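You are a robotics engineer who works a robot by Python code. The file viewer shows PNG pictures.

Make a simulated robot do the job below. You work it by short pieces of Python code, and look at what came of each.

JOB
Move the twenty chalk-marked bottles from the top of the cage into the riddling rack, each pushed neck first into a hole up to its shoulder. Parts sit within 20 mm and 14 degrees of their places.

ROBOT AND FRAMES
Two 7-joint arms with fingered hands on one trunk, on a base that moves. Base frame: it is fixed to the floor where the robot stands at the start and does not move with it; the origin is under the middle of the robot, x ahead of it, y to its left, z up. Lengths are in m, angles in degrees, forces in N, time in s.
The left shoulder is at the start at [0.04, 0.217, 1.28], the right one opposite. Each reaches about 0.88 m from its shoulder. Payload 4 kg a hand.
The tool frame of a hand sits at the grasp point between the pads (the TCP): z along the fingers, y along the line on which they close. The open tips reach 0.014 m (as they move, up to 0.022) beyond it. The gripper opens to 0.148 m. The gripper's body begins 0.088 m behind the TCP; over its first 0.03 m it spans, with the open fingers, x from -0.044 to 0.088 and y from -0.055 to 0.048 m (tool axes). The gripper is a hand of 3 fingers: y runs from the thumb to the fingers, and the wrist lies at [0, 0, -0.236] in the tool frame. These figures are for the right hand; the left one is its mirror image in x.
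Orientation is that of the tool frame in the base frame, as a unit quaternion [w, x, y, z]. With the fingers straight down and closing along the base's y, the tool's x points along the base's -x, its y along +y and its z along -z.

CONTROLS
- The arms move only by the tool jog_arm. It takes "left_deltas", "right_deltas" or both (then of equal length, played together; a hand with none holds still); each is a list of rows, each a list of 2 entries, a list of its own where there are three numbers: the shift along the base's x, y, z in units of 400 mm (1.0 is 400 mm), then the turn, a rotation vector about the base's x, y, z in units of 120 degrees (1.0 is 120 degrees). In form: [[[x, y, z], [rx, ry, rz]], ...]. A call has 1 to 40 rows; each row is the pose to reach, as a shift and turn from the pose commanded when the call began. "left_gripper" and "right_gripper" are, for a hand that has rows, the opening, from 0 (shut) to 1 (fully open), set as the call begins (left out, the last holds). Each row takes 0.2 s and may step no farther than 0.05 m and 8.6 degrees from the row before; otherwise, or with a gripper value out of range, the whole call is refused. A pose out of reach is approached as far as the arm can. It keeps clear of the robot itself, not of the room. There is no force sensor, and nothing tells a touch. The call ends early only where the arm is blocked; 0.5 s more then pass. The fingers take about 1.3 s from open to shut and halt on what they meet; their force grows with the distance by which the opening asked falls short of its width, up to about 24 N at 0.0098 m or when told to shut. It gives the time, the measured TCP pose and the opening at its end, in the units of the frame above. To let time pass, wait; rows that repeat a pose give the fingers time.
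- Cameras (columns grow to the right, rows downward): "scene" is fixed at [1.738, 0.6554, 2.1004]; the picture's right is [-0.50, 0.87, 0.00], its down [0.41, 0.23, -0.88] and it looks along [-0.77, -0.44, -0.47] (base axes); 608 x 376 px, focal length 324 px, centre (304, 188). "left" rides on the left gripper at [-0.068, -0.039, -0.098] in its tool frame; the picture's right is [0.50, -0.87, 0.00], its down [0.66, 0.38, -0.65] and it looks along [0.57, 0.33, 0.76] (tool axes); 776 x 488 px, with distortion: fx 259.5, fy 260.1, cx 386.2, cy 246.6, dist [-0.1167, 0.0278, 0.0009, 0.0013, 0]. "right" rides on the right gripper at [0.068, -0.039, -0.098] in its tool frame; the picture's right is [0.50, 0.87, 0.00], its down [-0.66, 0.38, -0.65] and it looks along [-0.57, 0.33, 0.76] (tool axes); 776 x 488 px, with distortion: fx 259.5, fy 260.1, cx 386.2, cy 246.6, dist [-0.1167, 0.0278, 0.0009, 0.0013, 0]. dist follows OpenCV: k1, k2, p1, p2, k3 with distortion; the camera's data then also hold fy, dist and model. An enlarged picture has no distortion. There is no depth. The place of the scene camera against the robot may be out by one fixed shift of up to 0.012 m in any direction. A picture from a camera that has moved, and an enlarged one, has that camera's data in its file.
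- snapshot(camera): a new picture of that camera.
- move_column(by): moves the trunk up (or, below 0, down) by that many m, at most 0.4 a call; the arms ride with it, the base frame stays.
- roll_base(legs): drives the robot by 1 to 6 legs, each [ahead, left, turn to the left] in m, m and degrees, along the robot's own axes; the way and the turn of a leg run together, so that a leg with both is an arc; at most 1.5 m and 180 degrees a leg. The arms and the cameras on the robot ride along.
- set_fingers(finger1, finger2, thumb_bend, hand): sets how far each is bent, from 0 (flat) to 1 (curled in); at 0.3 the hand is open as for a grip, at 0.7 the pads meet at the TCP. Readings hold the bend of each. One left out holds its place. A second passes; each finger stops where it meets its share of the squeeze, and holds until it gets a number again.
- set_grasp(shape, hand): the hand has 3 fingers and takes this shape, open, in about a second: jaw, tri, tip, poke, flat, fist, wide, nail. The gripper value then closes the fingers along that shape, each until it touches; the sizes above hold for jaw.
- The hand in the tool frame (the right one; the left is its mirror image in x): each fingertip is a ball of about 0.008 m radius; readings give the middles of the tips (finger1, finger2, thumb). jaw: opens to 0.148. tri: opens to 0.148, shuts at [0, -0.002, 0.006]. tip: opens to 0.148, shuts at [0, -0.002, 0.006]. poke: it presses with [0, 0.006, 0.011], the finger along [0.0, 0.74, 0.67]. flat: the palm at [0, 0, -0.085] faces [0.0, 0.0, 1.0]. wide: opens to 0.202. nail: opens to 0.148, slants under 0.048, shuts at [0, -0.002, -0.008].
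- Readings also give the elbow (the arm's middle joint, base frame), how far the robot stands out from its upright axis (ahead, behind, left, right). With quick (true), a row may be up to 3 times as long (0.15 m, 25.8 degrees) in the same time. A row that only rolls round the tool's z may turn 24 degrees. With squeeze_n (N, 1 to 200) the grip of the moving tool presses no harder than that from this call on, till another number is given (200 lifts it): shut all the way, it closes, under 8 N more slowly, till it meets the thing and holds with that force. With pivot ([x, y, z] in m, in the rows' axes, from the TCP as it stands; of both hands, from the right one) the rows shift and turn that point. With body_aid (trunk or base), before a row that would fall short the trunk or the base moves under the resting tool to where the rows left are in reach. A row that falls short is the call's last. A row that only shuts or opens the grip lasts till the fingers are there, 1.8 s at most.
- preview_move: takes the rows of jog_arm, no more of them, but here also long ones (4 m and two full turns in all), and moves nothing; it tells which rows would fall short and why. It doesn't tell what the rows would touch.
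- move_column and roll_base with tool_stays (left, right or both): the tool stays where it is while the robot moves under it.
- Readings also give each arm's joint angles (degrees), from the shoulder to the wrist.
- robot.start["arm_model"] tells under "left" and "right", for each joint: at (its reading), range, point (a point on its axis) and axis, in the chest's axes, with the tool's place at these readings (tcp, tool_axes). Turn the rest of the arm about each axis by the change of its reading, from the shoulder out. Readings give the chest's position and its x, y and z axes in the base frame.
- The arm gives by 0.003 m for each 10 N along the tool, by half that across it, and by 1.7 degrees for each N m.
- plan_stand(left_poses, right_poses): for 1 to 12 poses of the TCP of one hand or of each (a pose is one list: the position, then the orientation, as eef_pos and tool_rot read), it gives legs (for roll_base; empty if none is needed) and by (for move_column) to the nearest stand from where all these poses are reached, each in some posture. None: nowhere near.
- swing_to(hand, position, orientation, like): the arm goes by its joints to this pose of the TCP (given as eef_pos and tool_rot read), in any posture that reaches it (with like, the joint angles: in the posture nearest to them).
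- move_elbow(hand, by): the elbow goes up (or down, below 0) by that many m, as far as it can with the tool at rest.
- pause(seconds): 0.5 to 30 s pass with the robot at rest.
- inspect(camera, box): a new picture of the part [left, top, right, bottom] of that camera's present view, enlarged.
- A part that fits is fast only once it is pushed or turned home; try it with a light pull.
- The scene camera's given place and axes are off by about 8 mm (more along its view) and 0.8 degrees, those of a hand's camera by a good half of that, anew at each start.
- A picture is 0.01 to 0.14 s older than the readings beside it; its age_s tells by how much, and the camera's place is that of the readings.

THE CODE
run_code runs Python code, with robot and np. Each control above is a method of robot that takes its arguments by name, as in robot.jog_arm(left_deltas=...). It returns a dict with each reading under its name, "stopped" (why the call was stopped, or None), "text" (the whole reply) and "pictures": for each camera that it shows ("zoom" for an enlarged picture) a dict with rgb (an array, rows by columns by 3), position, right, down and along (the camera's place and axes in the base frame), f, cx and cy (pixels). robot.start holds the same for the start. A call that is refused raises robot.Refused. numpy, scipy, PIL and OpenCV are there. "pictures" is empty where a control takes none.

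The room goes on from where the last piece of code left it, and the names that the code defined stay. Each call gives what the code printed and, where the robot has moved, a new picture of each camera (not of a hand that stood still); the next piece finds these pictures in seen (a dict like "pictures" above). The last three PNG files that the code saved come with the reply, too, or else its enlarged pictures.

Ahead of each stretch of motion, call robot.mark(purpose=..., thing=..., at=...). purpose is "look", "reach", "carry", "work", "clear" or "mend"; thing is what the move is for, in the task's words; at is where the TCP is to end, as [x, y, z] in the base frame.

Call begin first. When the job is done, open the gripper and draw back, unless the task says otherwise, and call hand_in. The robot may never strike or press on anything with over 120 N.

Request:
begin()

```text
The code runs in /workdir/runs/start0.
clock: 0.0
left_eef_pos: [0.4302, 0.1422, 1.4173]
left_tool_rot: [0.0, 0.0, 1.0, -0.001]
left_gripper_width: 0.1481
left_shape: jaw
left_bend: [0.3, 0.3, 0.3]
left_fingertips: [[-0.0708, 0.0409, 0.0061], [0.0709, 0.0409, 0.0063], [0.0007, -0.0814, 0.0058]]
left_joint angles: [141.1, 24.5, -102.1, 77.4, -101.0, 140.8, -88.9]
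left_elbow: [0.2615, 0.3398, 1.5469]
right_eef_pos: [0.3879, -0.2319, 1.4345]
right_tool_rot: [0.0, 0.0, 1.0, 0.0]
right_gripper_width: 0.1481
right_shape: jaw
right_bend: [0.3, 0.3, 0.3]
right_fingertips: [[0.071, 0.041, 0.0059], [-0.0706, 0.0412, 0.0062], [-0.0001, -0.0816, 0.0059]]
right_joint angles: [148.3, 36.1, -106.6, 84.1, -106.6, 149.9, 79.0]
right_elbow: [0.2137, -0.4088, 1.5447]
trunk travel left (down, up): [-0.45, 0.056]
robot x, y, heading: [0.0009, 0.0029, -0.2]
stands out: [0.524, 0.276, 0.416, 0.485]
chest position: [0.0042, 0.0004, 1.279]
chest axes: [[1.0, 0.0, -0.0038], [0.0, 1.0, 0.0004], [0.0038, -0.0004, 1.0]]
at 0 s; pictures: scene, right, left
```

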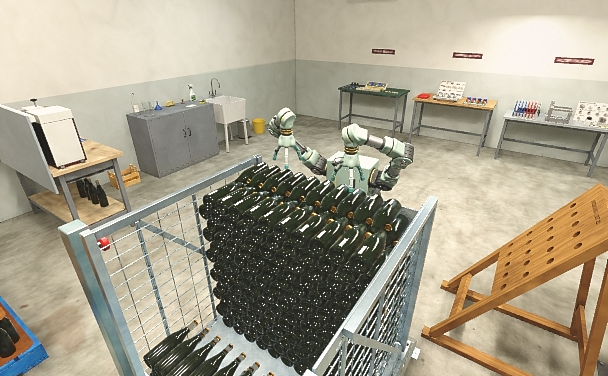

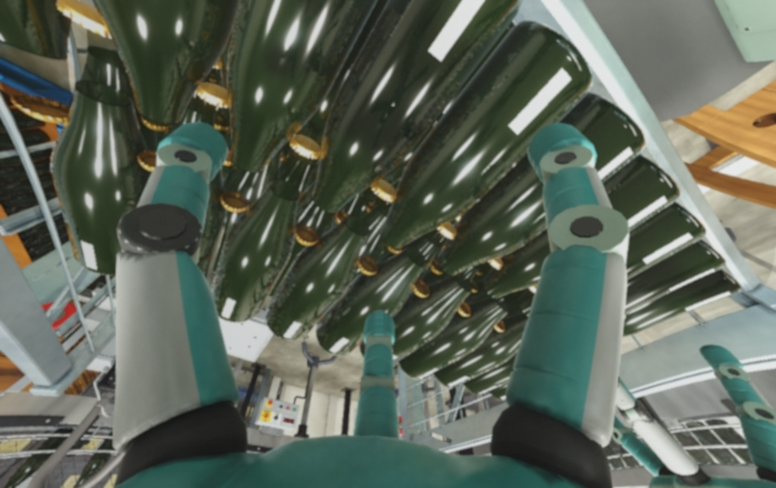

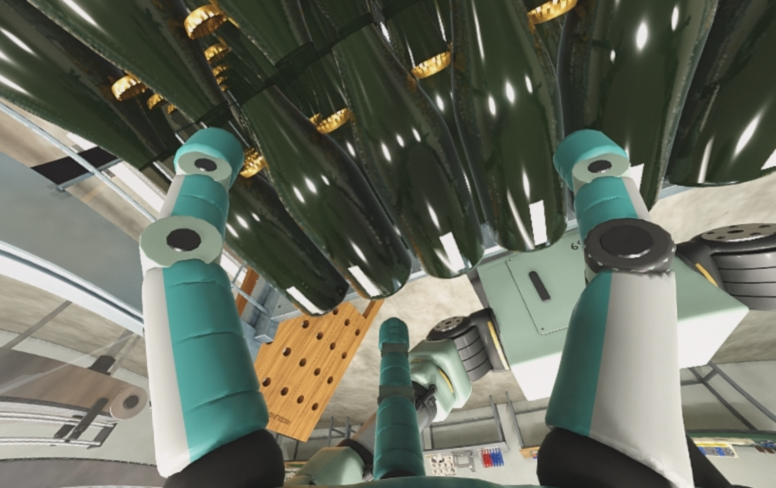

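```python
import json
print(robot.start.keys())
for k,v in robot.start.items():
    if k not in('pictures','text'): print(k, v)
for c,p in robot.start['pictures'].items():
    print(c,{k:v for k,v in p.items() if k!='rgb'})
r=robot.inspect(camera='scene',box=[190,140,430,290])
r=robot.inspect(camera='scene',box=[410,170,608,376])
```

```text
dict_keys(['stopped', 'text', 'clock', 'left_eef_pos', 'left_tool_rot', 'left_gripper_width', 'left_shape', 'left_bend', 'left_fingertips', 'left_joint angles', 'left_elbow', 'right_eef_pos', 'right_tool_rot', 'right_gripper_width', 'right_shape', 'right_bend', 'right_fingertips', 'right_joint angles', 'right_elbow', 'trunk travel left (down, up)', 'robot x, y, heading', 'stands out', 'chest position', 'chest axes', 'pictures', 'arm_model'])
stopped None
clock 0.0
left_eef_pos [0.4302, 0.1422, 1.4173]
left_tool_rot [0.0, 0.0, 1.0, -0.001]
left_gripper_width 0.1481
left_shape jaw
left_bend [0.3, 0.3, 0.3]
left_fingertips [[-0.0708, 0.0409, 0.0061], [0.0709, 0.0409, 0.0063], [0.0007, -0.0814, 0.0058]]
left_joint angles [141.1, 24.5, -102.1, 77.4, -101.0, 140.8, -88.9]
left_elbow [0.2615, 0.3398, 1.5469]
right_eef_pos [0.3879, -0.2319, 1.4345]
right_tool_rot [0.0, 0.0, 1.0, 0.0]
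right_gripper_width 0.1481
right_shape jaw
right_bend [0.3, 0.3, 0.3]
right_fingertips [[0.071, 0.041, 0.0059], [-0.0706, 0.0412, 0.0062], [-0.0001, -0.0816, 0.0059]]
right_joint angles [148.3, 36.1, -106.6, 84.1, -106.6, 149.9, 79.0]
right_elbow [0.2137, -0.4088, 1.5447]
trunk travel left (down, up) [-0.45, 0.056]
robot x, y, heading [0.0009, 0.0029, -0.2]
stands out [0.524, 0.276, 0.416, 0.485]
chest position [0.0042, 0.0004, 1.279]
chest axes [[1.0, 0.0, -0.0038], [0.0, 1.0, 0.0004], [0.0038, -0.0004, 1.0]]
arm_model {'left': {'at': [141.06, 24.54, -102.14, 77.41, -101.01, 140.78, -88.93], 'range': [[-66.0, 170.0], [-23.0, 147.0], [-147.0, 147.0], [2.0, 144.0], [-164.0, 164.0], [-164.0, 164.0], [-172.0, 172.0]], 'point': [[0.0351, 0.147, 0.0009], [0.0351, 0.2171, 0.0009], [0.0975, 0.2627, 0.0786], [0.2555, 0.3422, 0.2656], [0.3168, 0.2911, 0.315], [0.4173, 0.1443, 0.3785], [0.4176, 0.1442, 0.3235]], 'axis': [[0.0, -1.0, 0.0004], [-0.7802, 0.0003, 0.6256], [-0.5691, -0.4157, -0.7095], [0.7081, 0.191, -0.6798], [-0.532, 0.7773, -0.3358], [0.0115, 0.8667, 0.4986], [-0.0067, 0.0019, 1.0]], 'slides': [False, False, False, False, False, False, False], 'tcp': [0.4188, 0.1438, 0.1428], 'tool_axes': [[-1.0, -0.0015, -0.0067], [-0.0015, 1.0, -0.0019], [0.0067, -0.0019, -1.0]]}, 'right': {'at': [148.31, 36.07, -106.56, 84.12, -106.63, 149.85, 78.99], 'range': [[-66.0, 170.0], [-23.0, 147.0], [-147.0, 147.0], [2.0, 144.0], [-164.0, 164.0], [-164.0, 164.0], [-172.0, 172.0]], 'point': [[0.0351, -0.1459, 0.001], [0.0351, -0.216, 0.0011], [0.0813, -0.2805, 0.0766], [0.2054, -0.4076, 0.2629], [0.2677, -0.3645, 0.3182], [0.3769, -0.2302, 0.394], [0.3773, -0.2303, 0.339]], 'axis': [[0.0, -1.0, 0.0004], [0.8529, -0.0002, -0.522], [0.422, -0.5884, 0.6897], [-0.73, 0.2307, 0.6434], [0.5781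, 0.7105, 0.4012], [0.1675, 0.8498, -0.4998], [0.0059, -0.0007, -1.0]], 'slides': [False, False, False, False, False, False, False], 'tcp': [0.3783, -0.2304, 0.1583], 'tool_axes': [[-1.0, -0.001, -0.0059], [-0.001, 1.0, -0.0007], [0.0059, -0.0007, -1.0]]}}
scene {'position': array([1.738 , 0.6554, 2.1004]), 'right': array([-0.4956,  0.8685,  0.    ]), 'down': array([ 0.4051,  0.2311, -0.8846]), 'along': array([-0.7683, -0.4384, -0.4664]), 'f': 323.5, 'cx': 304.0, 'cy': 188.0, 'age_s': 0.071}
right {'position': array([ 0.323 , -0.2709,  1.5327]), 'right': array([-0.5006,  0.8656,  0.0012]), 'down': array([0.6565, 0.3787, 0.6523]), 'along': array([ 0.5643,  0.3274, -0.7579]), 'f': 259.5, 'cx': 386.2, 'cy': 246.6, 'fy': 260.1, 'dist': array([-0.1167,  0.0278,  0.0009,  0.0013,  0.    ]), 'model': 'radial', 'age_s': 0.037}
left {'position': array([0.4977, 0.1041, 1.516 ]), 'right': array([-0.4989, -0.8667,  0.0012]), 'down': array([-0.6558,  0.3784,  0.6532]), 'along': array([-0.5666,  0.3251, -0.7572]), 'f': 259.5, 'cx': 386.2, 'cy': 246.6, 'fy': 260.1, 'dist': array([-0.1167,  0.0278,  0.0009,  0.0013,  0.    ]), 'model': 'radial', 'age_s': 0.028}
at 0 s; pictures: 002_zoom.png, 003_zoom.png
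```

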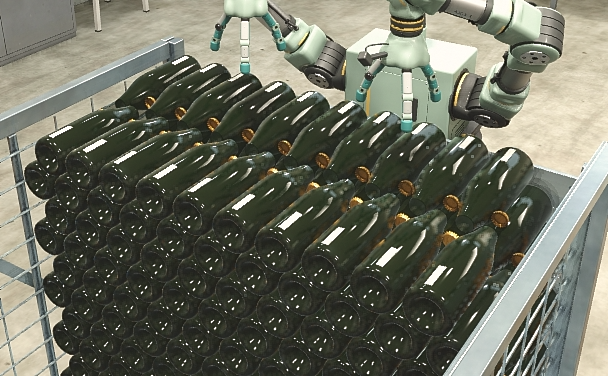

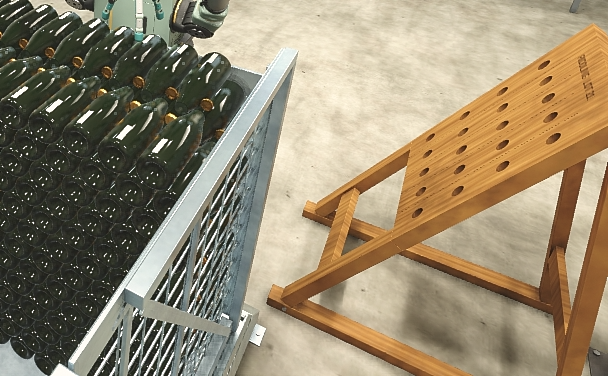

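```python
from PIL import Image
import cv2
Z={}
def zoom(name,cam,box,save=True,scale=2):
    r=robot.inspect(camera=cam,box=box)
    p=r['pictures']['zoom']; Z[name]=p
    print(name,{k:v for k,v in p.items() if k!='rgb'},p['rgb'].shape)
    if save:
        im=Image.fromarray(p['rgb']); im=im.resize((im.width*scale,im.height*scale),Image.BICUBIC); im.save(name+'.png')
    return p
zoom('rackA','scene',[490,190,608,295])
zoom('botA','scene',[195,155,315,229])
zoom('botB','scene',[295,180,415,254])
```

```text
rackA {'position': array([1.738 , 0.6554, 2.1004]), 'right': array([-0.4956,  0.8685,  0.    ]), 'down': array([ 0.4051,  0.2311, -0.8846]), 'along': array([-0.7683, -0.4384, -0.4664]), 'f': 1158.5, 'cx': -480.6, 'cy': -7.2, 'age_s': 0.071} (376, 608, 3)
botA {'position': array([1.738 , 0.6554, 2.1004]), 'right': array([-0.4956,  0.8685,  0.    ]), 'down': array([ 0.4051,  0.2311, -0.8846]), 'along': array([-0.7683, -0.4384, -0.4664]), 'f': 1639.1, 'cx': 552.3, 'cy': 167.7, 'age_s': 0.071} (376, 608, 3)
botB {'position': array([1.738 , 0.6554, 2.1004]), 'right': array([-0.4956,  0.8685,  0.    ]), 'down': array([ 0.4051,  0.2311, -0.8846]), 'along': array([-0.7683, -0.4384, -0.4664]), 'f': 1639.1, 'cx': 45.6, 'cy': 41.1, 'age_s': 0.071} (376, 608, 3)
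at 0 s; pictures: rackA.png, botA.png, botB.png
```

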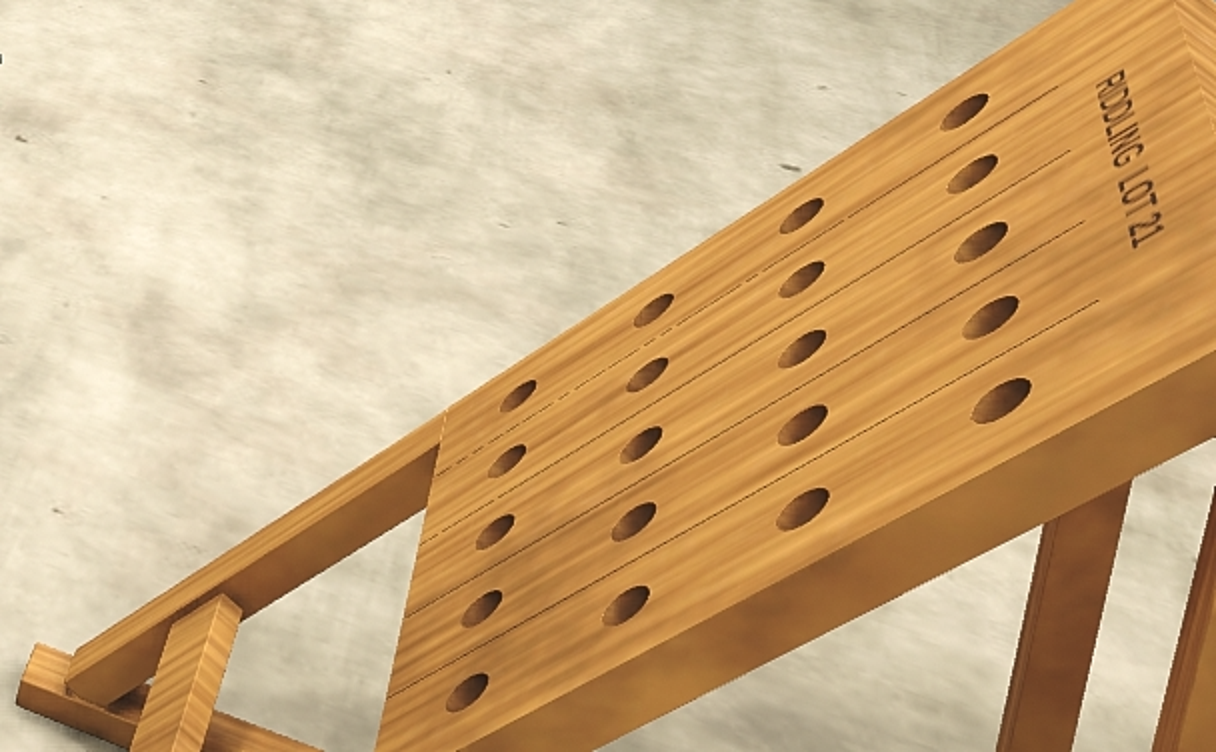

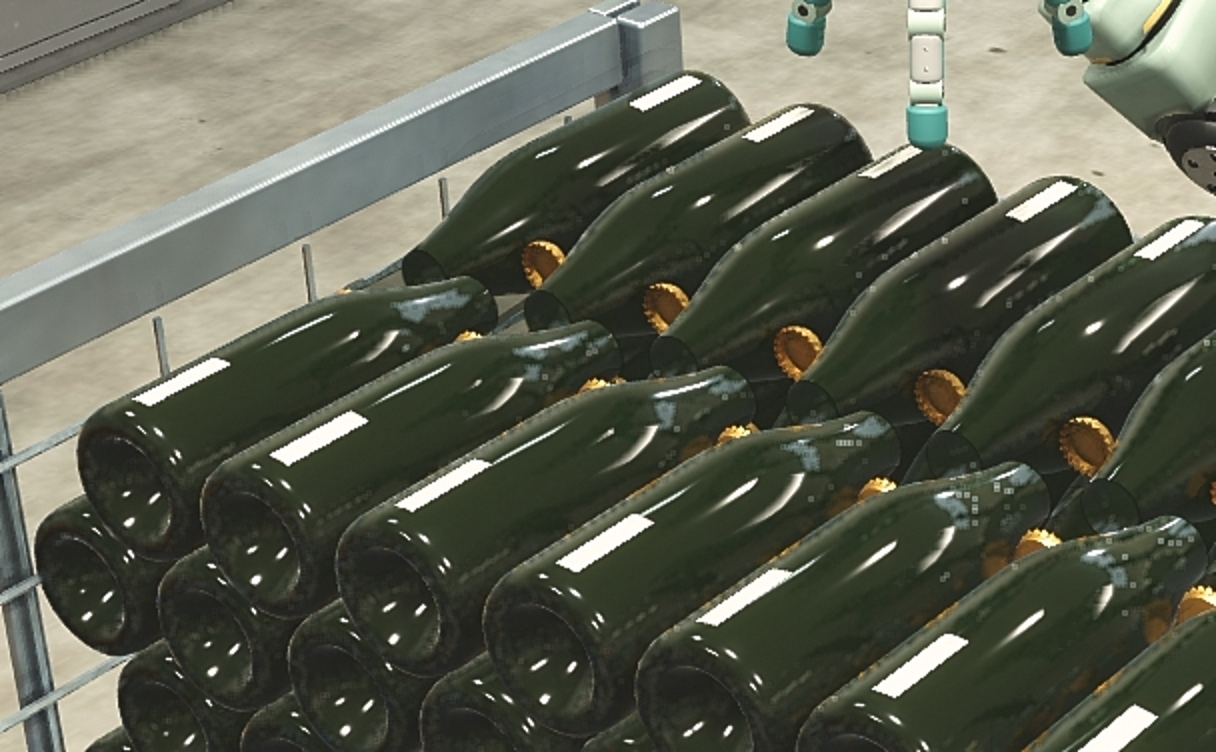

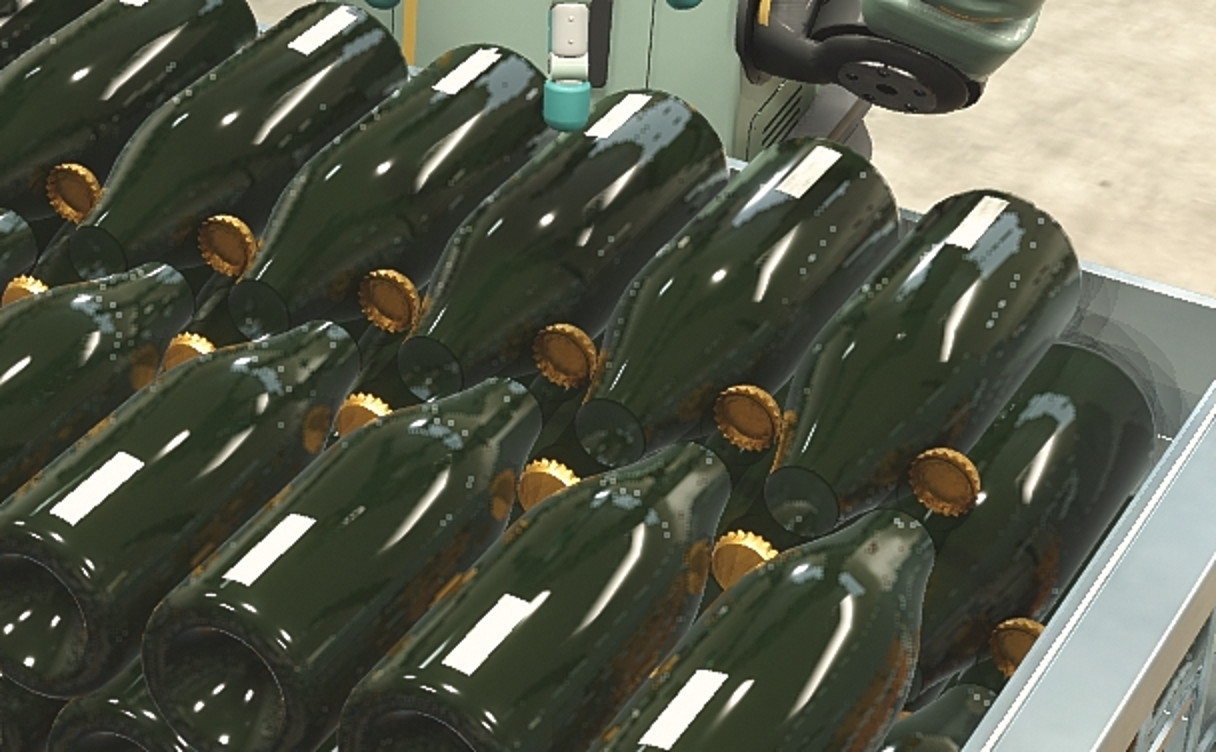

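```python
zoom('R0','right',[0,0,776,488])
zoom('L0','left',[0,0,776,488])
zoom('R1','right',[240,0,640,250])
```

```text
R0 {'position': array([ 0.323 , -0.2709,  1.5327]), 'right': array([-0.5006,  0.8656,  0.0012]), 'down': array([0.6565, 0.3787, 0.6523]), 'along': array([ 0.5643,  0.3274, -0.7579]), 'f': 231.4, 'cx': 388.8, 'cy': 247.5, 'age_s': 0.037} (487, 776, 3)
L0 {'position': array([0.4977, 0.1041, 1.516 ]), 'right': array([-0.4989, -0.8667,  0.0012]), 'down': array([-0.6558,  0.3784,  0.6532]), 'along': array([-0.5666,  0.3251, -0.7572]), 'f': 231.4, 'cx': 388.8, 'cy': 247.5, 'age_s': 0.028} (487, 776, 3)
R1 {'position': array([ 0.323 , -0.2709,  1.5327]), 'right': array([-0.5006,  0.8656,  0.0012]), 'down': array([0.6565, 0.3787, 0.6523]), 'along': array([ 0.5643,  0.3274, -0.7579]), 'f': 443.8, 'cx': 284.5, 'cy': 480.1, 'age_s': 0.037} (487, 776, 3)
at 0 s; pictures: R0.png, L0.png, R1.png
```

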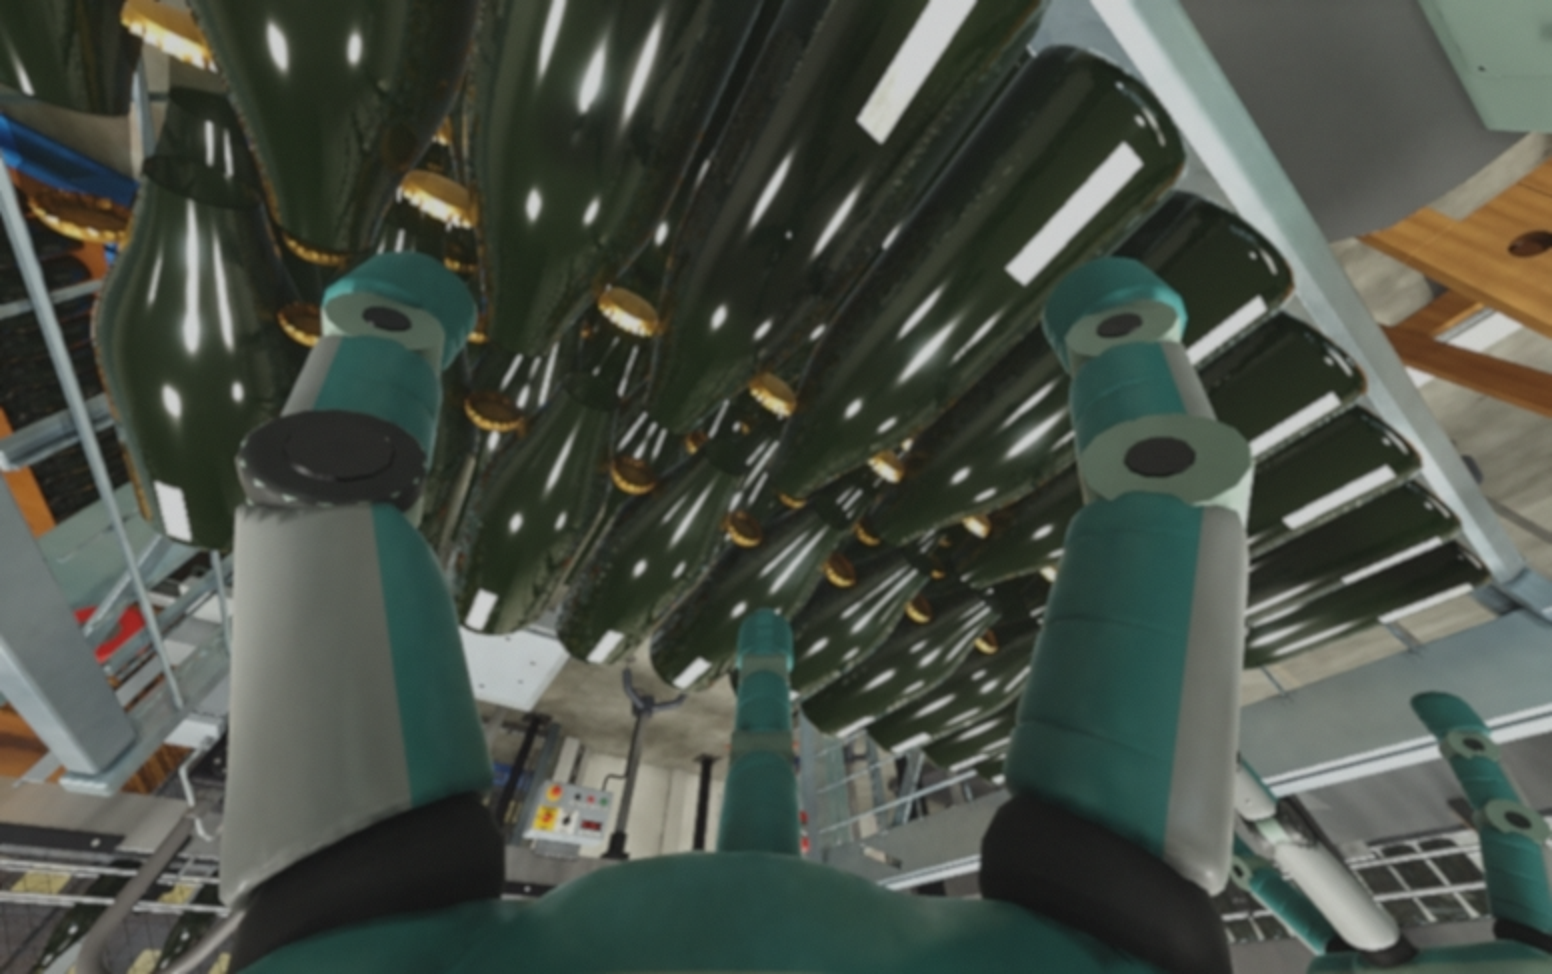

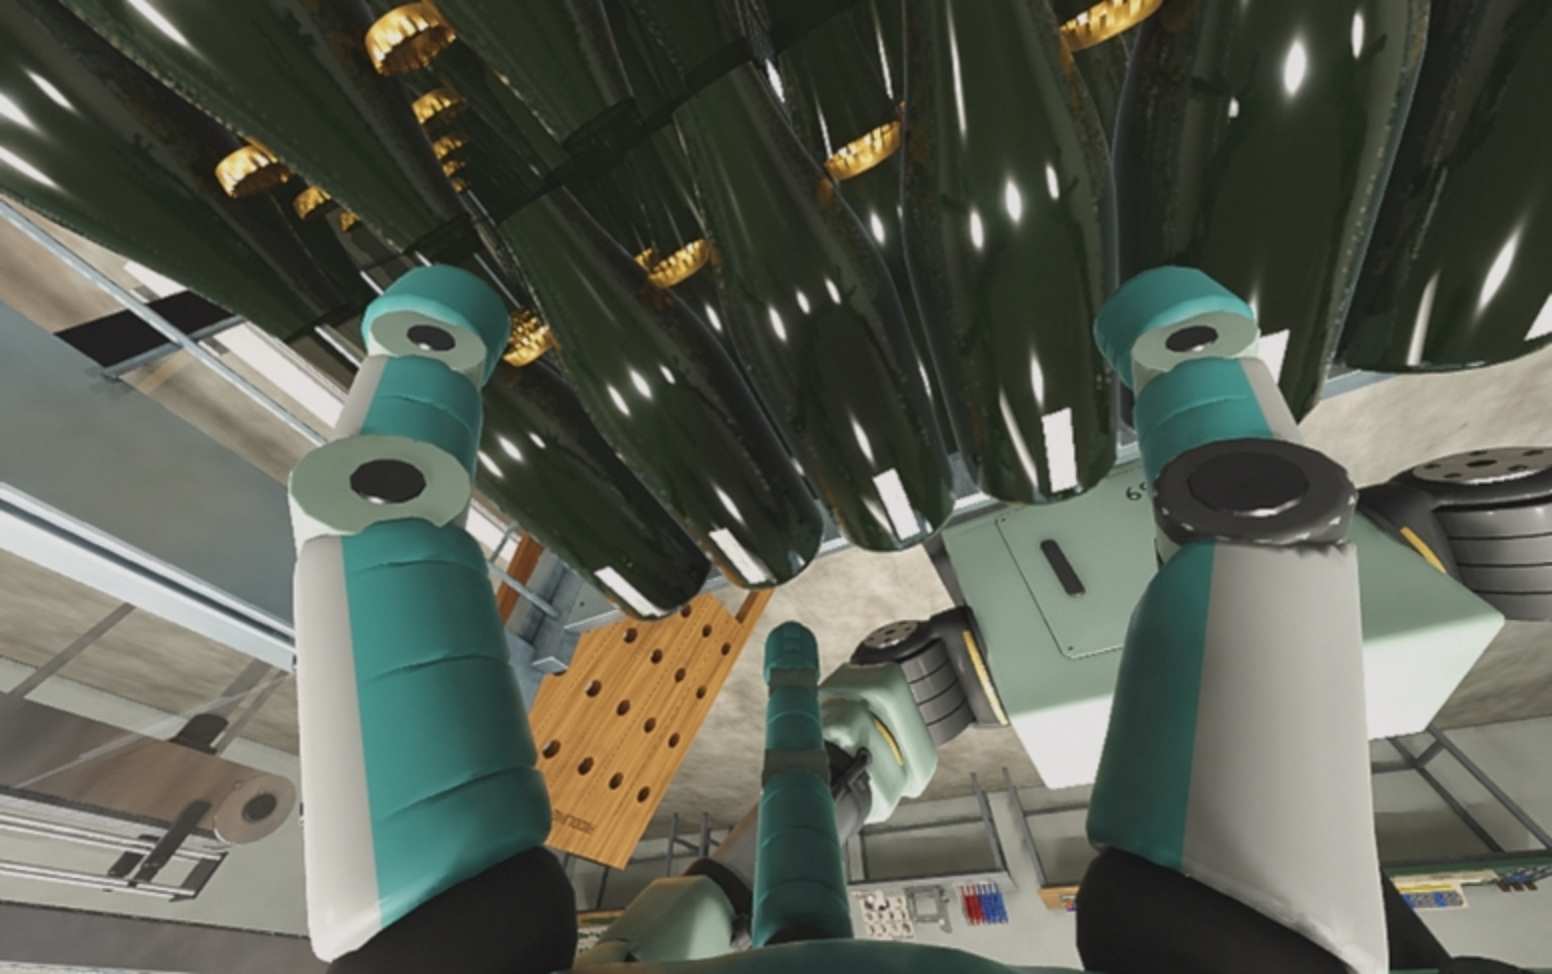

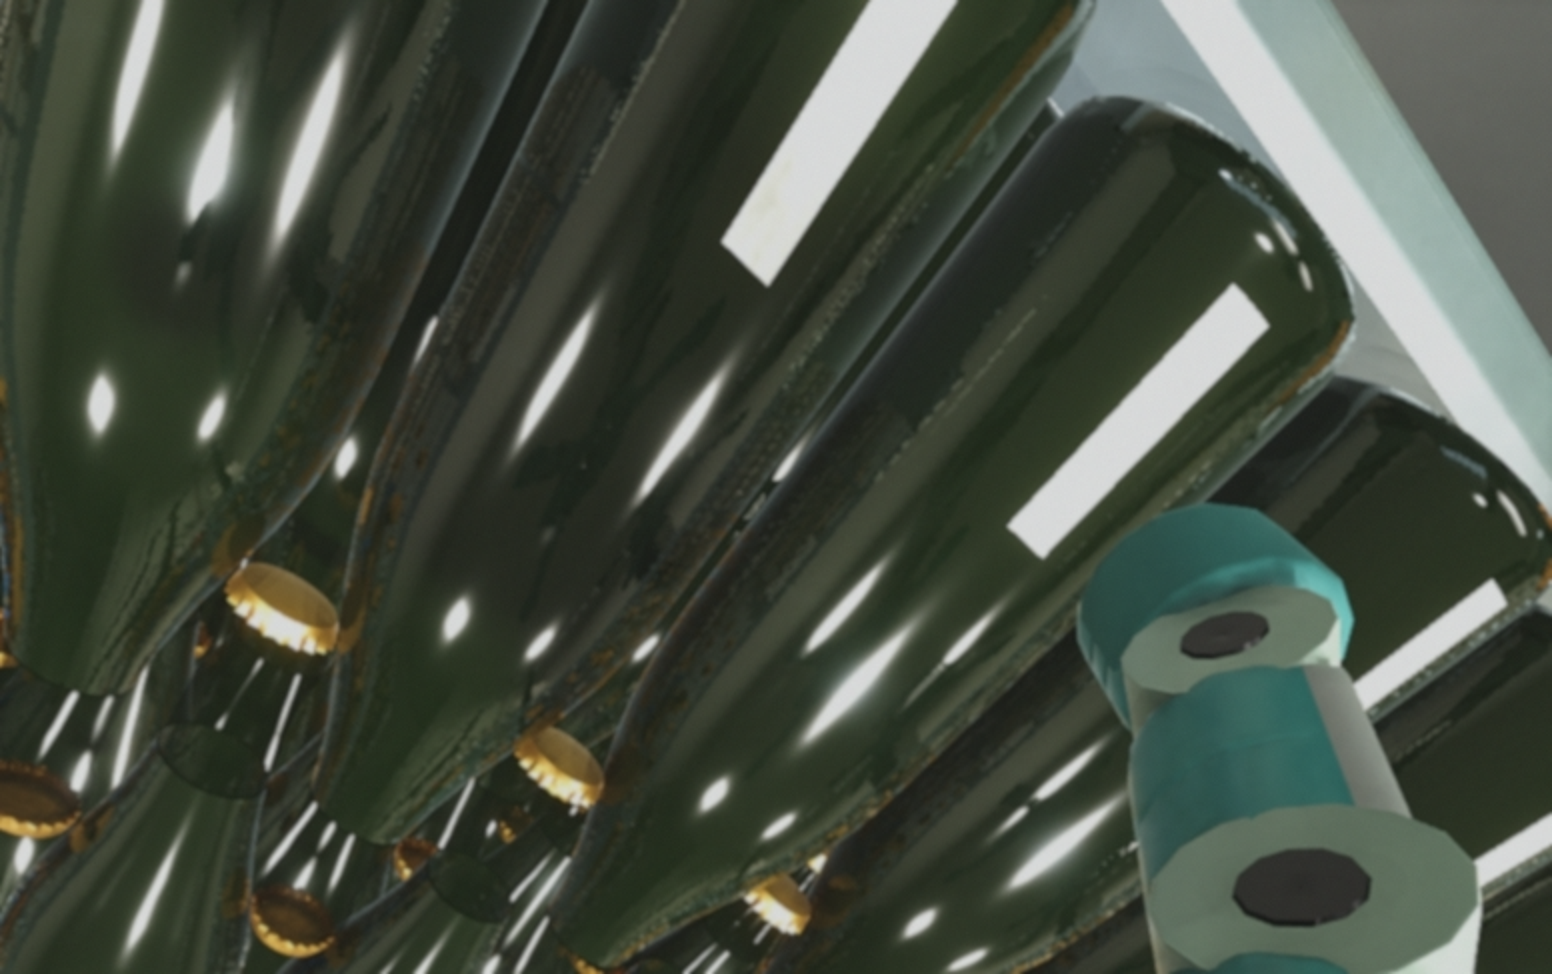

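```python
from scipy.spatial.transform import Rotation as Rot
from scipy.optimize import least_squares
from scipy import ndimage as ndi
np.set_printoptions(precision=4,suppress=True,linewidth=150)
def ray(p,u,v):
    if 'dist' in p and p.get('dist') is not None:
        K=np.array([[p['f'],0,p['cx']],[0,p.get('fy',p['f']),p['cy']],[0,0,1]])
        x,y=cv2.undistortPointsIter(np.array([[[u,v]]],float),K,np.array(p['dist']),None,None,(3,100,1e-9))[0,0]
    else:
        x=(u-p['cx'])/p['f']; y=(v-p['cy'])/p['f']
    d=np.array(p['along'])+x*np.array(p['right'])+y*np.array(p['down'])
    return np.array(p['position']),d/np.linalg.norm(d)
def proj(p,X):
    X=np.atleast_2d(X)-np.array(p['position'])
    z=X@np.array(p['along']); x=X@np.array(p['right'])/z; y=X@np.array(p['down'])/z
    if 'dist' in p and p.get('dist') is not None:
        k1,k2,p1,p2,k3=p['dist']; r2=x*x+y*y; s=1+k1*r2+k2*r2*r2+k3*r2**3
        x,y=x*s+2*p1*x*y+p2*(r2+2*x*x), y*s+p1*(r2+2*y*y)+2*p2*x*y
    return np.stack([p['cx']+p['f']*x,p['cy']+p.get('fy',p['f'])*y],1)
def onz(p,u,v,z):
    o,d=ray(p,u,v); return o+d*(z-o[2])/d[2]
def tri(rays):
    A=np.zeros((3,3));b=np.zeros(3)
    for o,d in rays:
        M=np.eye(3)-np.outer(d,d);A+=M;b+=M@o
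    X=np.linalg.solve(A,b)
    return X,[np.linalg.norm(np.cross(X-o,d)) for o,d in rays]
def blobs(p,thr=200,amin=60):
    g=p['rgb'].min(2)>thr
    g=ndi.binary_opening(g,iterations=1)
    l,n=ndi.label(g); out=[]
    for i in range(1,n+1):
        yy,xx=np.nonzero(l==i)
        if len(xx)>=amin: out.append((xx.mean()+.5,yy.mean()+.5,len(xx)))
    return out
zoom('botC','scene',[270,200,390,274],save=True)
for n in['botA','botB','botC']:
    print(n)
    for b in blobs(Z[n],225,80): print(np.round(b,1), onz(Z[n],b[0],b[1],1.36))
for n,t in[('R0',190),('L0',190)]:
    print(n)
    for b in blobs(Z[n],t,40):
        if b[1]<400: print(np.round(b,1), onz(Z[n],b[0],b[1],1.36))
```

```text
botC {'position': array([1.738 , 0.6554, 2.1004]), 'right': array([-0.4956,  0.8685,  0.    ]), 'down': array([ 0.4051,  0.2311, -0.8846]), 'along': array([-0.7683, -0.4384, -0.4664]), 'f': 1639.1, 'cx': 172.3, 'cy': -60.3, 'age_s': 0.071} (376, 608, 3)
botA
[590.5  12.3 204. ] [ 0.1544 -0.1964  1.36  ]
[462.7   8.3  89. ] [ 0.2186 -0.334   1.36  ]
[332.7  46.4 211. ] [ 0.3866 -0.4006  1.36  ]
[387.   63.3 157. ] [ 0.3943 -0.321   1.36  ]
[522.9  99.7 211. ] [ 0.4005 -0.1434  1.36  ]
[585.  119.7 218. ] [ 0.41   -0.0637  1.36  ]
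[ 91.1 190.6 313. ] [ 0.7743 -0.3955  1.36  ]
[159.8 218.9 416. ] [ 0.7835 -0.3025  1.36  ]
[221.9 242.4 328. ] [ 0.7883 -0.2256  1.36  ]
[302.6 271.4 438. ] [ 0.7924 -0.1327  1.36  ]
[372.4 298.4 352. ] [ 0.7981 -0.0551  1.36  ]
[460.3 332.7 476. ] [0.8053 0.0371 1.36  ]
[560.5 365.6 396. ] [0.8056 0.1308 1.36  ]
botB
[161.4  15.5 305. ] [0.4135 0.0328 1.36  ]
[233.5  35.8 287. ] [0.418 0.113 1.36 ]
[309.1  57.9 272. ] [0.424  0.1938 1.36  ]
[407.1  83.3 237. ] [0.4255 0.2908 1.36  ]
[486.  114.2 244. ] [0.445  0.3703 1.36  ]
[590.  146.9 165. ] [0.4555 0.4644 1.36  ]
[548.7 292.2 627. ] [0.6822 0.4876 1.36  ]
[ 48.5 243.9 596. ] [0.8135 0.1305 1.36  ]
[135.  274.6 532. ] [0.8161 0.2078 1.36  ]
[245.3 316.3 702. ] [0.8221 0.3016 1.36  ]
[341.8 354.5 640. ] [0.8289 0.379  1.36  ]
botC
[513.8  30.2 123. ] [0.5177 0.3038 1.36  ]
[589.3  29.9  80. ] [0.4844 0.3611 1.36  ]
[603.1  63.2  96. ] [0.5324 0.3877 1.36  ]
[  6.7  61.8 128. ] [ 0.781  -0.0525  1.36  ]
[ 80.5 104.6 494. ] [0.8052 0.0372 1.36  ]
[175.2 142.6 614. ] [0.8135 0.1305 1.36  ]
[340.2 150.2 102. ] [0.7589 0.2472 1.36  ]
[261.7 173.2 561. ] [0.8161 0.2078 1.36  ]
[438.9 182.7 188. ] [0.7606 0.3296 1.36  ]
[372.3 214.8 747. ] [0.8219 0.3018 1.36  ]
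[543.1 222.2 233. ] [0.7682 0.4136 1.36  ]
[468.5 253.3 667. ] [0.829 0.379 1.36 ]
[ 584.7  341.7 3567. ] [0.8782 0.4786 1.36  ]
[544.7 337.2  92. ] [0.887  0.4542 1.36  ]
R0
[276.5  12.7  88. ] [ 0.3401 -0.3289  1.36  ]
[ 459.    29.2 1064. ] [ 0.297  -0.2416  1.36  ]
[ 586.5   47.9 1347. ] [ 0.2668 -0.174   1.36  ]
[138.9  23.3  70. ] [ 0.3812 -0.3918  1.36  ]
[87. 22. 52.] [ 0.3945 -0.4158  1.36  ]
[321.   35.9 113. ] [ 0.3371 -0.3056  1.36  ]
[296.1  40.5 123. ] [ 0.3458 -0.317   1.36  ]
[537.9 106.7 962. ] [ 0.2994 -0.1729  1.36  ]
[ 96.2 148.3 200. ] [ 0.4752 -0.4254  1.36  ]
[613.4 165.2 240. ] [ 0.2959 -0.0905  1.36  ]
[743.5 166.5 254. ] [ 0.2471 -0.0039  1.36  ]
[463.9 175.6  55. ] [ 0.3586 -0.1827  1.36  ]
[ 86.1 200.9  46. ] [ 0.5338 -0.4417  1.36  ]
[647.4 211.9 229. ] [ 0.3036 -0.0217  1.36  ]
[717.3 238.2 106. ] [0.2849 0.0693 1.36  ]
[670.1 248.5 255. ] [0.3135 0.0456 1.36  ]
[ 86.8 256.  217. ] [ 0.6146 -0.456   1.36  ]
[240.5 305.1 104. ] [ 0.6266 -0.3095  1.36  ]
[302.5 323.8  69. ] [ 0.6304 -0.2298  1.36  ]
[345.9 336.8  68. ] [ 0.6336 -0.1641  1.36  ]
[761.5 365.2 127. ] [0.3605 0.5087 1.36  ]
[687.  383.7 238. ] [0.4647 0.5016 1.36  ]
L0
[ 78.6   9.7 128. ] [0.5824 0.2239 1.36  ]
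[678.9  17.2  56. ] [ 0.4379 -0.0222  1.36  ]
[647.6  33.9 167. ] [ 0.4381 -0.01    1.36  ]
[25.5 45.6 62. ] [0.5903 0.2632 1.36  ]
[ 5.8 55.5 91. ] [0.594  0.2774 1.36  ]
[11.3 83.1 99. ] [0.5886 0.2916 1.36  ]
[506.7 100.8  84. ] [0.4437 0.0566 1.36  ]
[488.4 115.2  58. ] [0.4416 0.0676 1.36  ]
[749.  136.3 174. ] [ 0.3477 -0.0718  1.36  ]
[ 76.4 140.1 197. ] [0.5581 0.2979 1.36  ]
[771.6 161.  115. ] [ 0.3187 -0.091   1.36  ]
[141.1 186.8 902. ] [0.5211 0.2976 1.36  ]
[635.4 175.8 244. ] [ 0.352  -0.0124  1.36  ]
[518.6 190.   61. ] [0.3817 0.0608 1.36  ]
[530.3 225.  474. ] [0.344  0.0582 1.36  ]
[448.6 252.  342. ] [0.3493 0.1268 1.36  ]
[ 62.2 275.9 574. ] [0.5108 0.4706 1.36  ]
[485.2 250.2  54. ] [0.3348 0.0975 1.36  ]
[152.8 263.  217. ] [0.4755 0.3735 1.36  ]
[241.9 265.2 189. ] [0.4316 0.3033 1.36  ]
[ 110.5  353.4 4040. ] [0.4073 0.6267 1.36  ]
[369.1 278.1 223. ] [0.3557 0.2085 1.36  ]
[254.3 275.2  49. ] [0.4163 0.3047 1.36  ]
[312.7 295.3 187. ] [0.3629 0.2766 1.36  ]
[439.5 292.5  52. ] [0.2988 0.1558 1.36  ]
[ 708.9  338.  2426. ] [ 0.0258 -0.1222  1.36  ]
[ 532.9  370.6 1501. ] [0.0297 0.099  1.36  ]
[454.2 379.8 203. ] [0.0574 0.2247 1.36  ]
at 0 s; pictures: botC.png
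```

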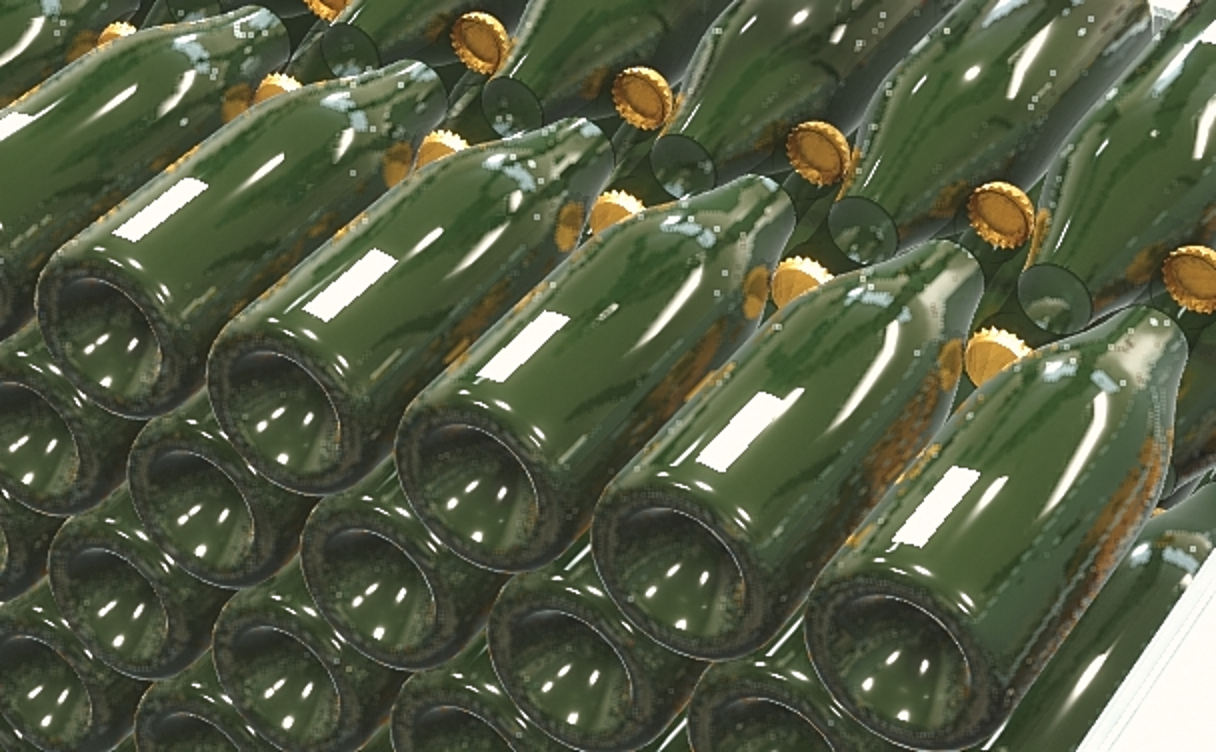

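```python
sc={'N0':('botA',332.7,46.4),'N1':('botA',389,62),'N2':('botA',445,81),'N3':('botA',521.5,99.7),'N4':('botA',585,119.7),'N5':('botB',161.4,15.0),'N6':('botB',233.5,35.5),'N7':('botB',309.1,57.9),'N8':('botB',405.5,85),'N9':('botB',488.5,111.5),
'F0':('botA',91.1,190.6),'F1':('botA',159.8,218.9),'F2':('botA',221.9,242.4),'F3':('botA',302.6,271.4),'F4':('botA',372.4,298.4),'F5':('botA',460.3,332.7),'F6':('botB',48.5,243.9),'F7':('botB',135,274.6),'F8':('botB',244,317),'F9':('botB',341.8,354.5)}
def R_(t): return ray(Z[t[0]],t[1],t[2])
for k,t in {'N9':('L0',312.7,295.3),'N8':('L0',369.1,278.1),'N7':('L0',448.6,252),'N6':('L0',530.3,225)}.items():
    print(k,tri([R_(sc[k]),R_(t)]))
for k in['N2','N3','N4']:
    print(k,tri([R_(sc[k]),R_(('R0',537.9,106.7))]))
for k,t in {'F0':('R0',86.8,256),'F2':('R0',240.5,305.1),'F3':('R0',302.5,323.8),'F4':('R0',345.9,336.8)}.items():
    print(k,tri([R_(sc[k]),R_(t)]))
```

```text
N9 (array([0.3108, 0.345 , 1.2925]), [np.float64(0.005176011395120702), np.float64(0.0051760113951208895)])
N8 (array([0.2931, 0.2545, 1.2866]), [np.float64(0.0034921297906264867), np.float64(0.003492129790626799)])
N7 (array([0.2664, 0.1391, 1.272 ]), [np.float64(0.0008448172488143441), np.float64(0.0008448172488142897)])
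N6 (array([0.2377, 0.0324, 1.2563]), [np.float64(0.006136567410655037), np.float64(0.006136567410655234)])
N2 (array([ 0.3394, -0.2248,  1.3688]), [np.float64(0.054183122921505504), np.float64(0.05418312292150526)])
N3 (array([ 0.3109, -0.1754,  1.3283]), [np.float64(0.02300808804068717), np.float64(0.023008088040687227)])
N4 (array([ 0.2885, -0.1316,  1.2906]), [np.float64(0.002101397854202969), np.float64(0.002101397854202892)])
F0 (array([ 0.6899, -0.4965,  1.3047]), [np.float64(0.01295277641150483), np.float64(0.012952776411505043)])
F2 (array([ 0.7096, -0.3109,  1.3037]), [np.float64(0.01240221214590858), np.float64(0.012402212145908488)])
F3 (array([ 0.718 , -0.2079,  1.3036]), [np.float64(0.011626010604955725), np.float64(0.011626010604955571)])
F4 (array([ 0.7267, -0.1216,  1.3029]), [np.float64(0.010420830605329959), np.float64(0.010420830605330035)])
at 0 s; pictures: none, as the robot has not moved
```

```python
zoom('handR','scene',[235,105,335,175])
zoom('handL','scene',[305,118,415,190])
zoom('rackfeet','scene',[410,255,608,376])
```

```text
handR {'position': array([1.738 , 0.6554, 2.1004]), 'right': array([-0.4956,  0.8685,  0.    ]), 'down': array([ 0.4051,  0.2311, -0.8846]), 'along': array([-0.7683, -0.4384, -0.4664]), 'f': 1737.7, 'cx': 406.1, 'cy': 445.8, 'age_s': 0.071} (376, 608, 3)
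handL {'position': array([1.738 , 0.6554, 2.1004]), 'right': array([-0.4956,  0.8685,  0.    ]), 'down': array([ 0.4051,  0.2311, -0.8846]), 'along': array([-0.7683, -0.4384, -0.4664]), 'f': 1689.5, 'cx': 11.6, 'cy': 365.6, 'age_s': 0.071} (376, 608, 3)
rackfeet {'position': array([1.738 , 0.6554, 2.1004]), 'right': array([-0.4956,  0.8685,  0.    ]), 'down': array([ 0.4051,  0.2311, -0.8846]), 'along': array([-0.7683, -0.4384, -0.4664]), 'f': 993.4, 'cx': -325.5, 'cy': -201.3, 'age_s': 0.071} (376, 608, 3)
at 0 s; pictures: handR.png, handL.png, rackfeet.png
```

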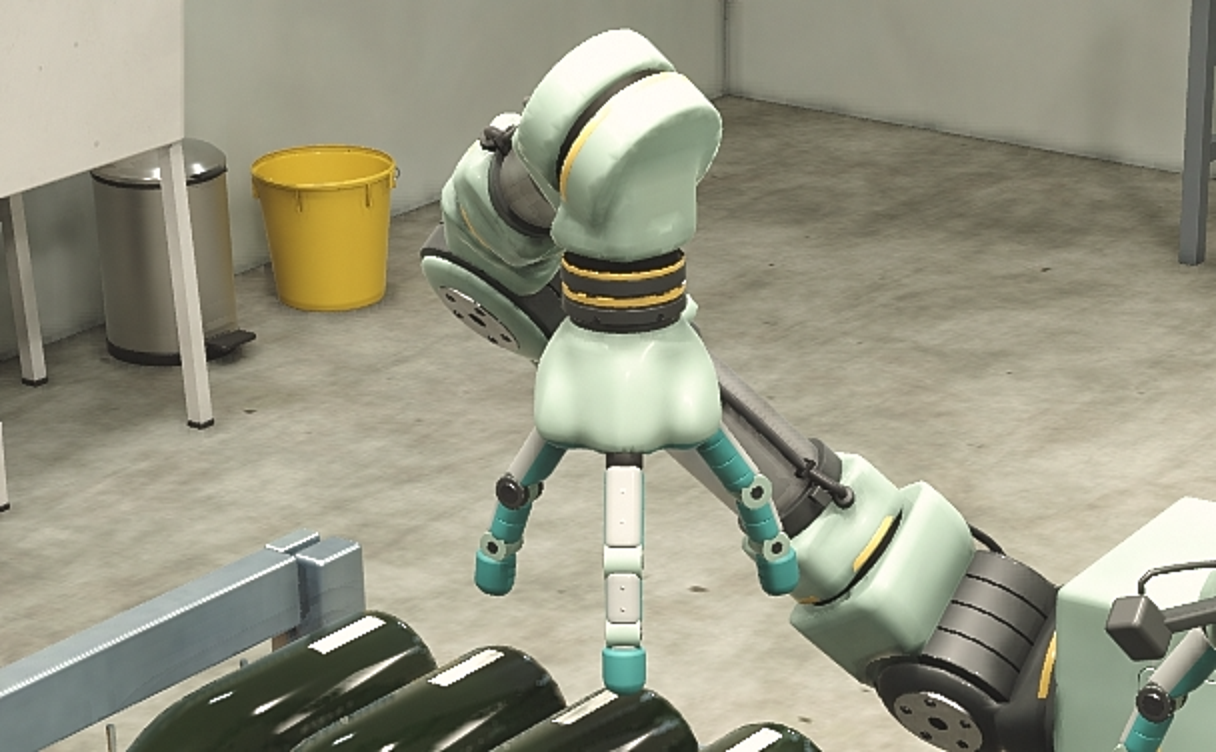

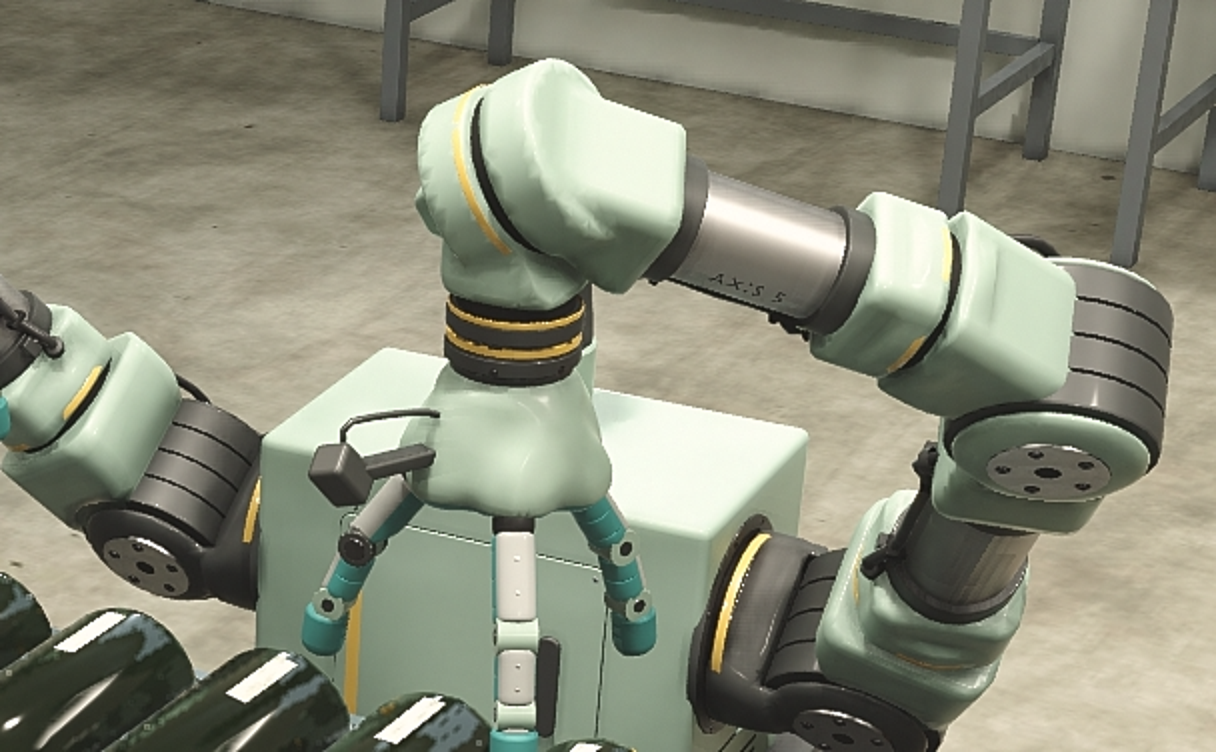

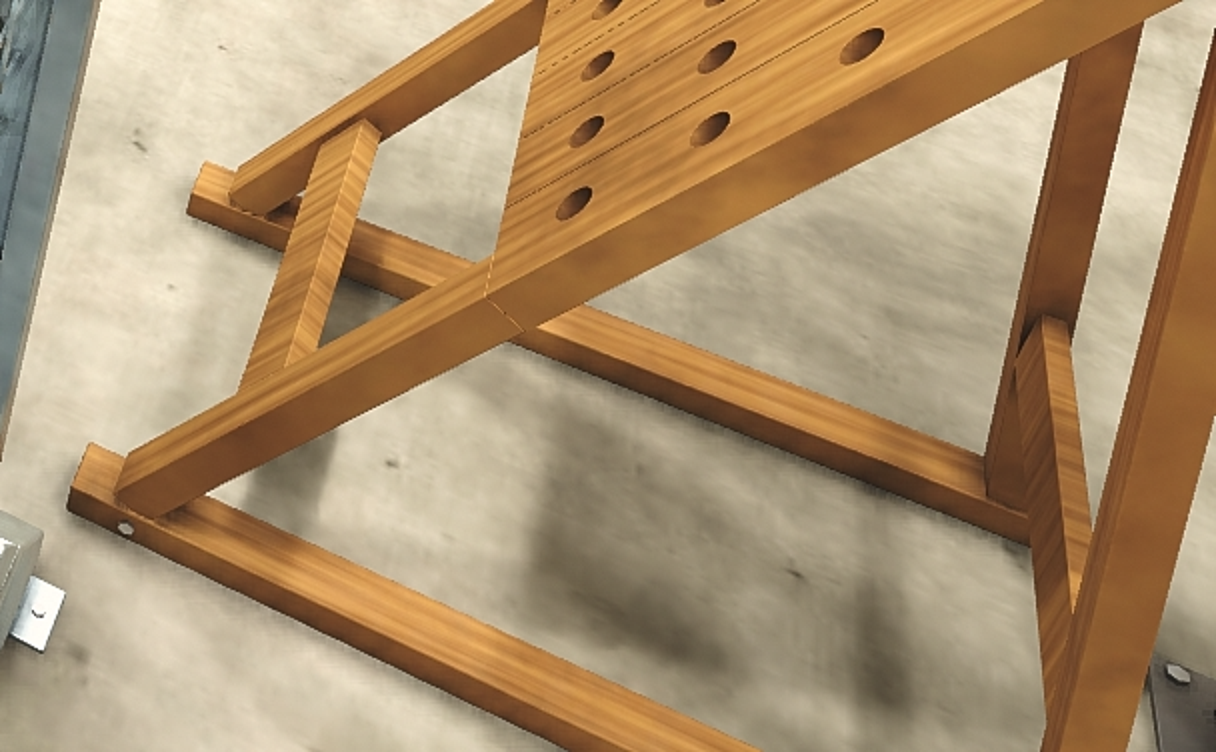

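```python
zoom('Lrack','left',[225,285,425,465])
zoom('Rfar','right',[180,160,560,400])
zoom('Lnear','left',[200,0,700,330])
```

```text
Lrack {'position': array([0.4977, 0.1041, 1.516 ]), 'right': array([-0.4989, -0.8667,  0.0012]), 'down': array([-0.6558,  0.3784,  0.6532]), 'along': array([-0.5666,  0.3251, -0.7572]), 'f': 615.8, 'cx': 553.4, 'cy': -91.5, 'age_s': 0.028} (487, 776, 3)
Rfar {'position': array([ 0.323 , -0.2709,  1.5327]), 'right': array([-0.5006,  0.8656,  0.0012]), 'down': array([0.6565, 0.3787, 0.6523]), 'along': array([ 0.5643,  0.3274, -0.7579]), 'f': 477.7, 'cx': 425.7, 'cy': 174.1, 'age_s': 0.037} (487, 776, 3)
Lnear {'position': array([0.4977, 0.1041, 1.516 ]), 'right': array([-0.4989, -0.8667,  0.0012]), 'down': array([-0.6558,  0.3784,  0.6532]), 'along': array([-0.5666,  0.3251, -0.7572]), 'f': 336.9, 'cx': 295.7, 'cy': 365.6, 'age_s': 0.028} (487, 776, 3)
at 0 s; pictures: Lrack.png, Rfar.png, Lnear.png
```

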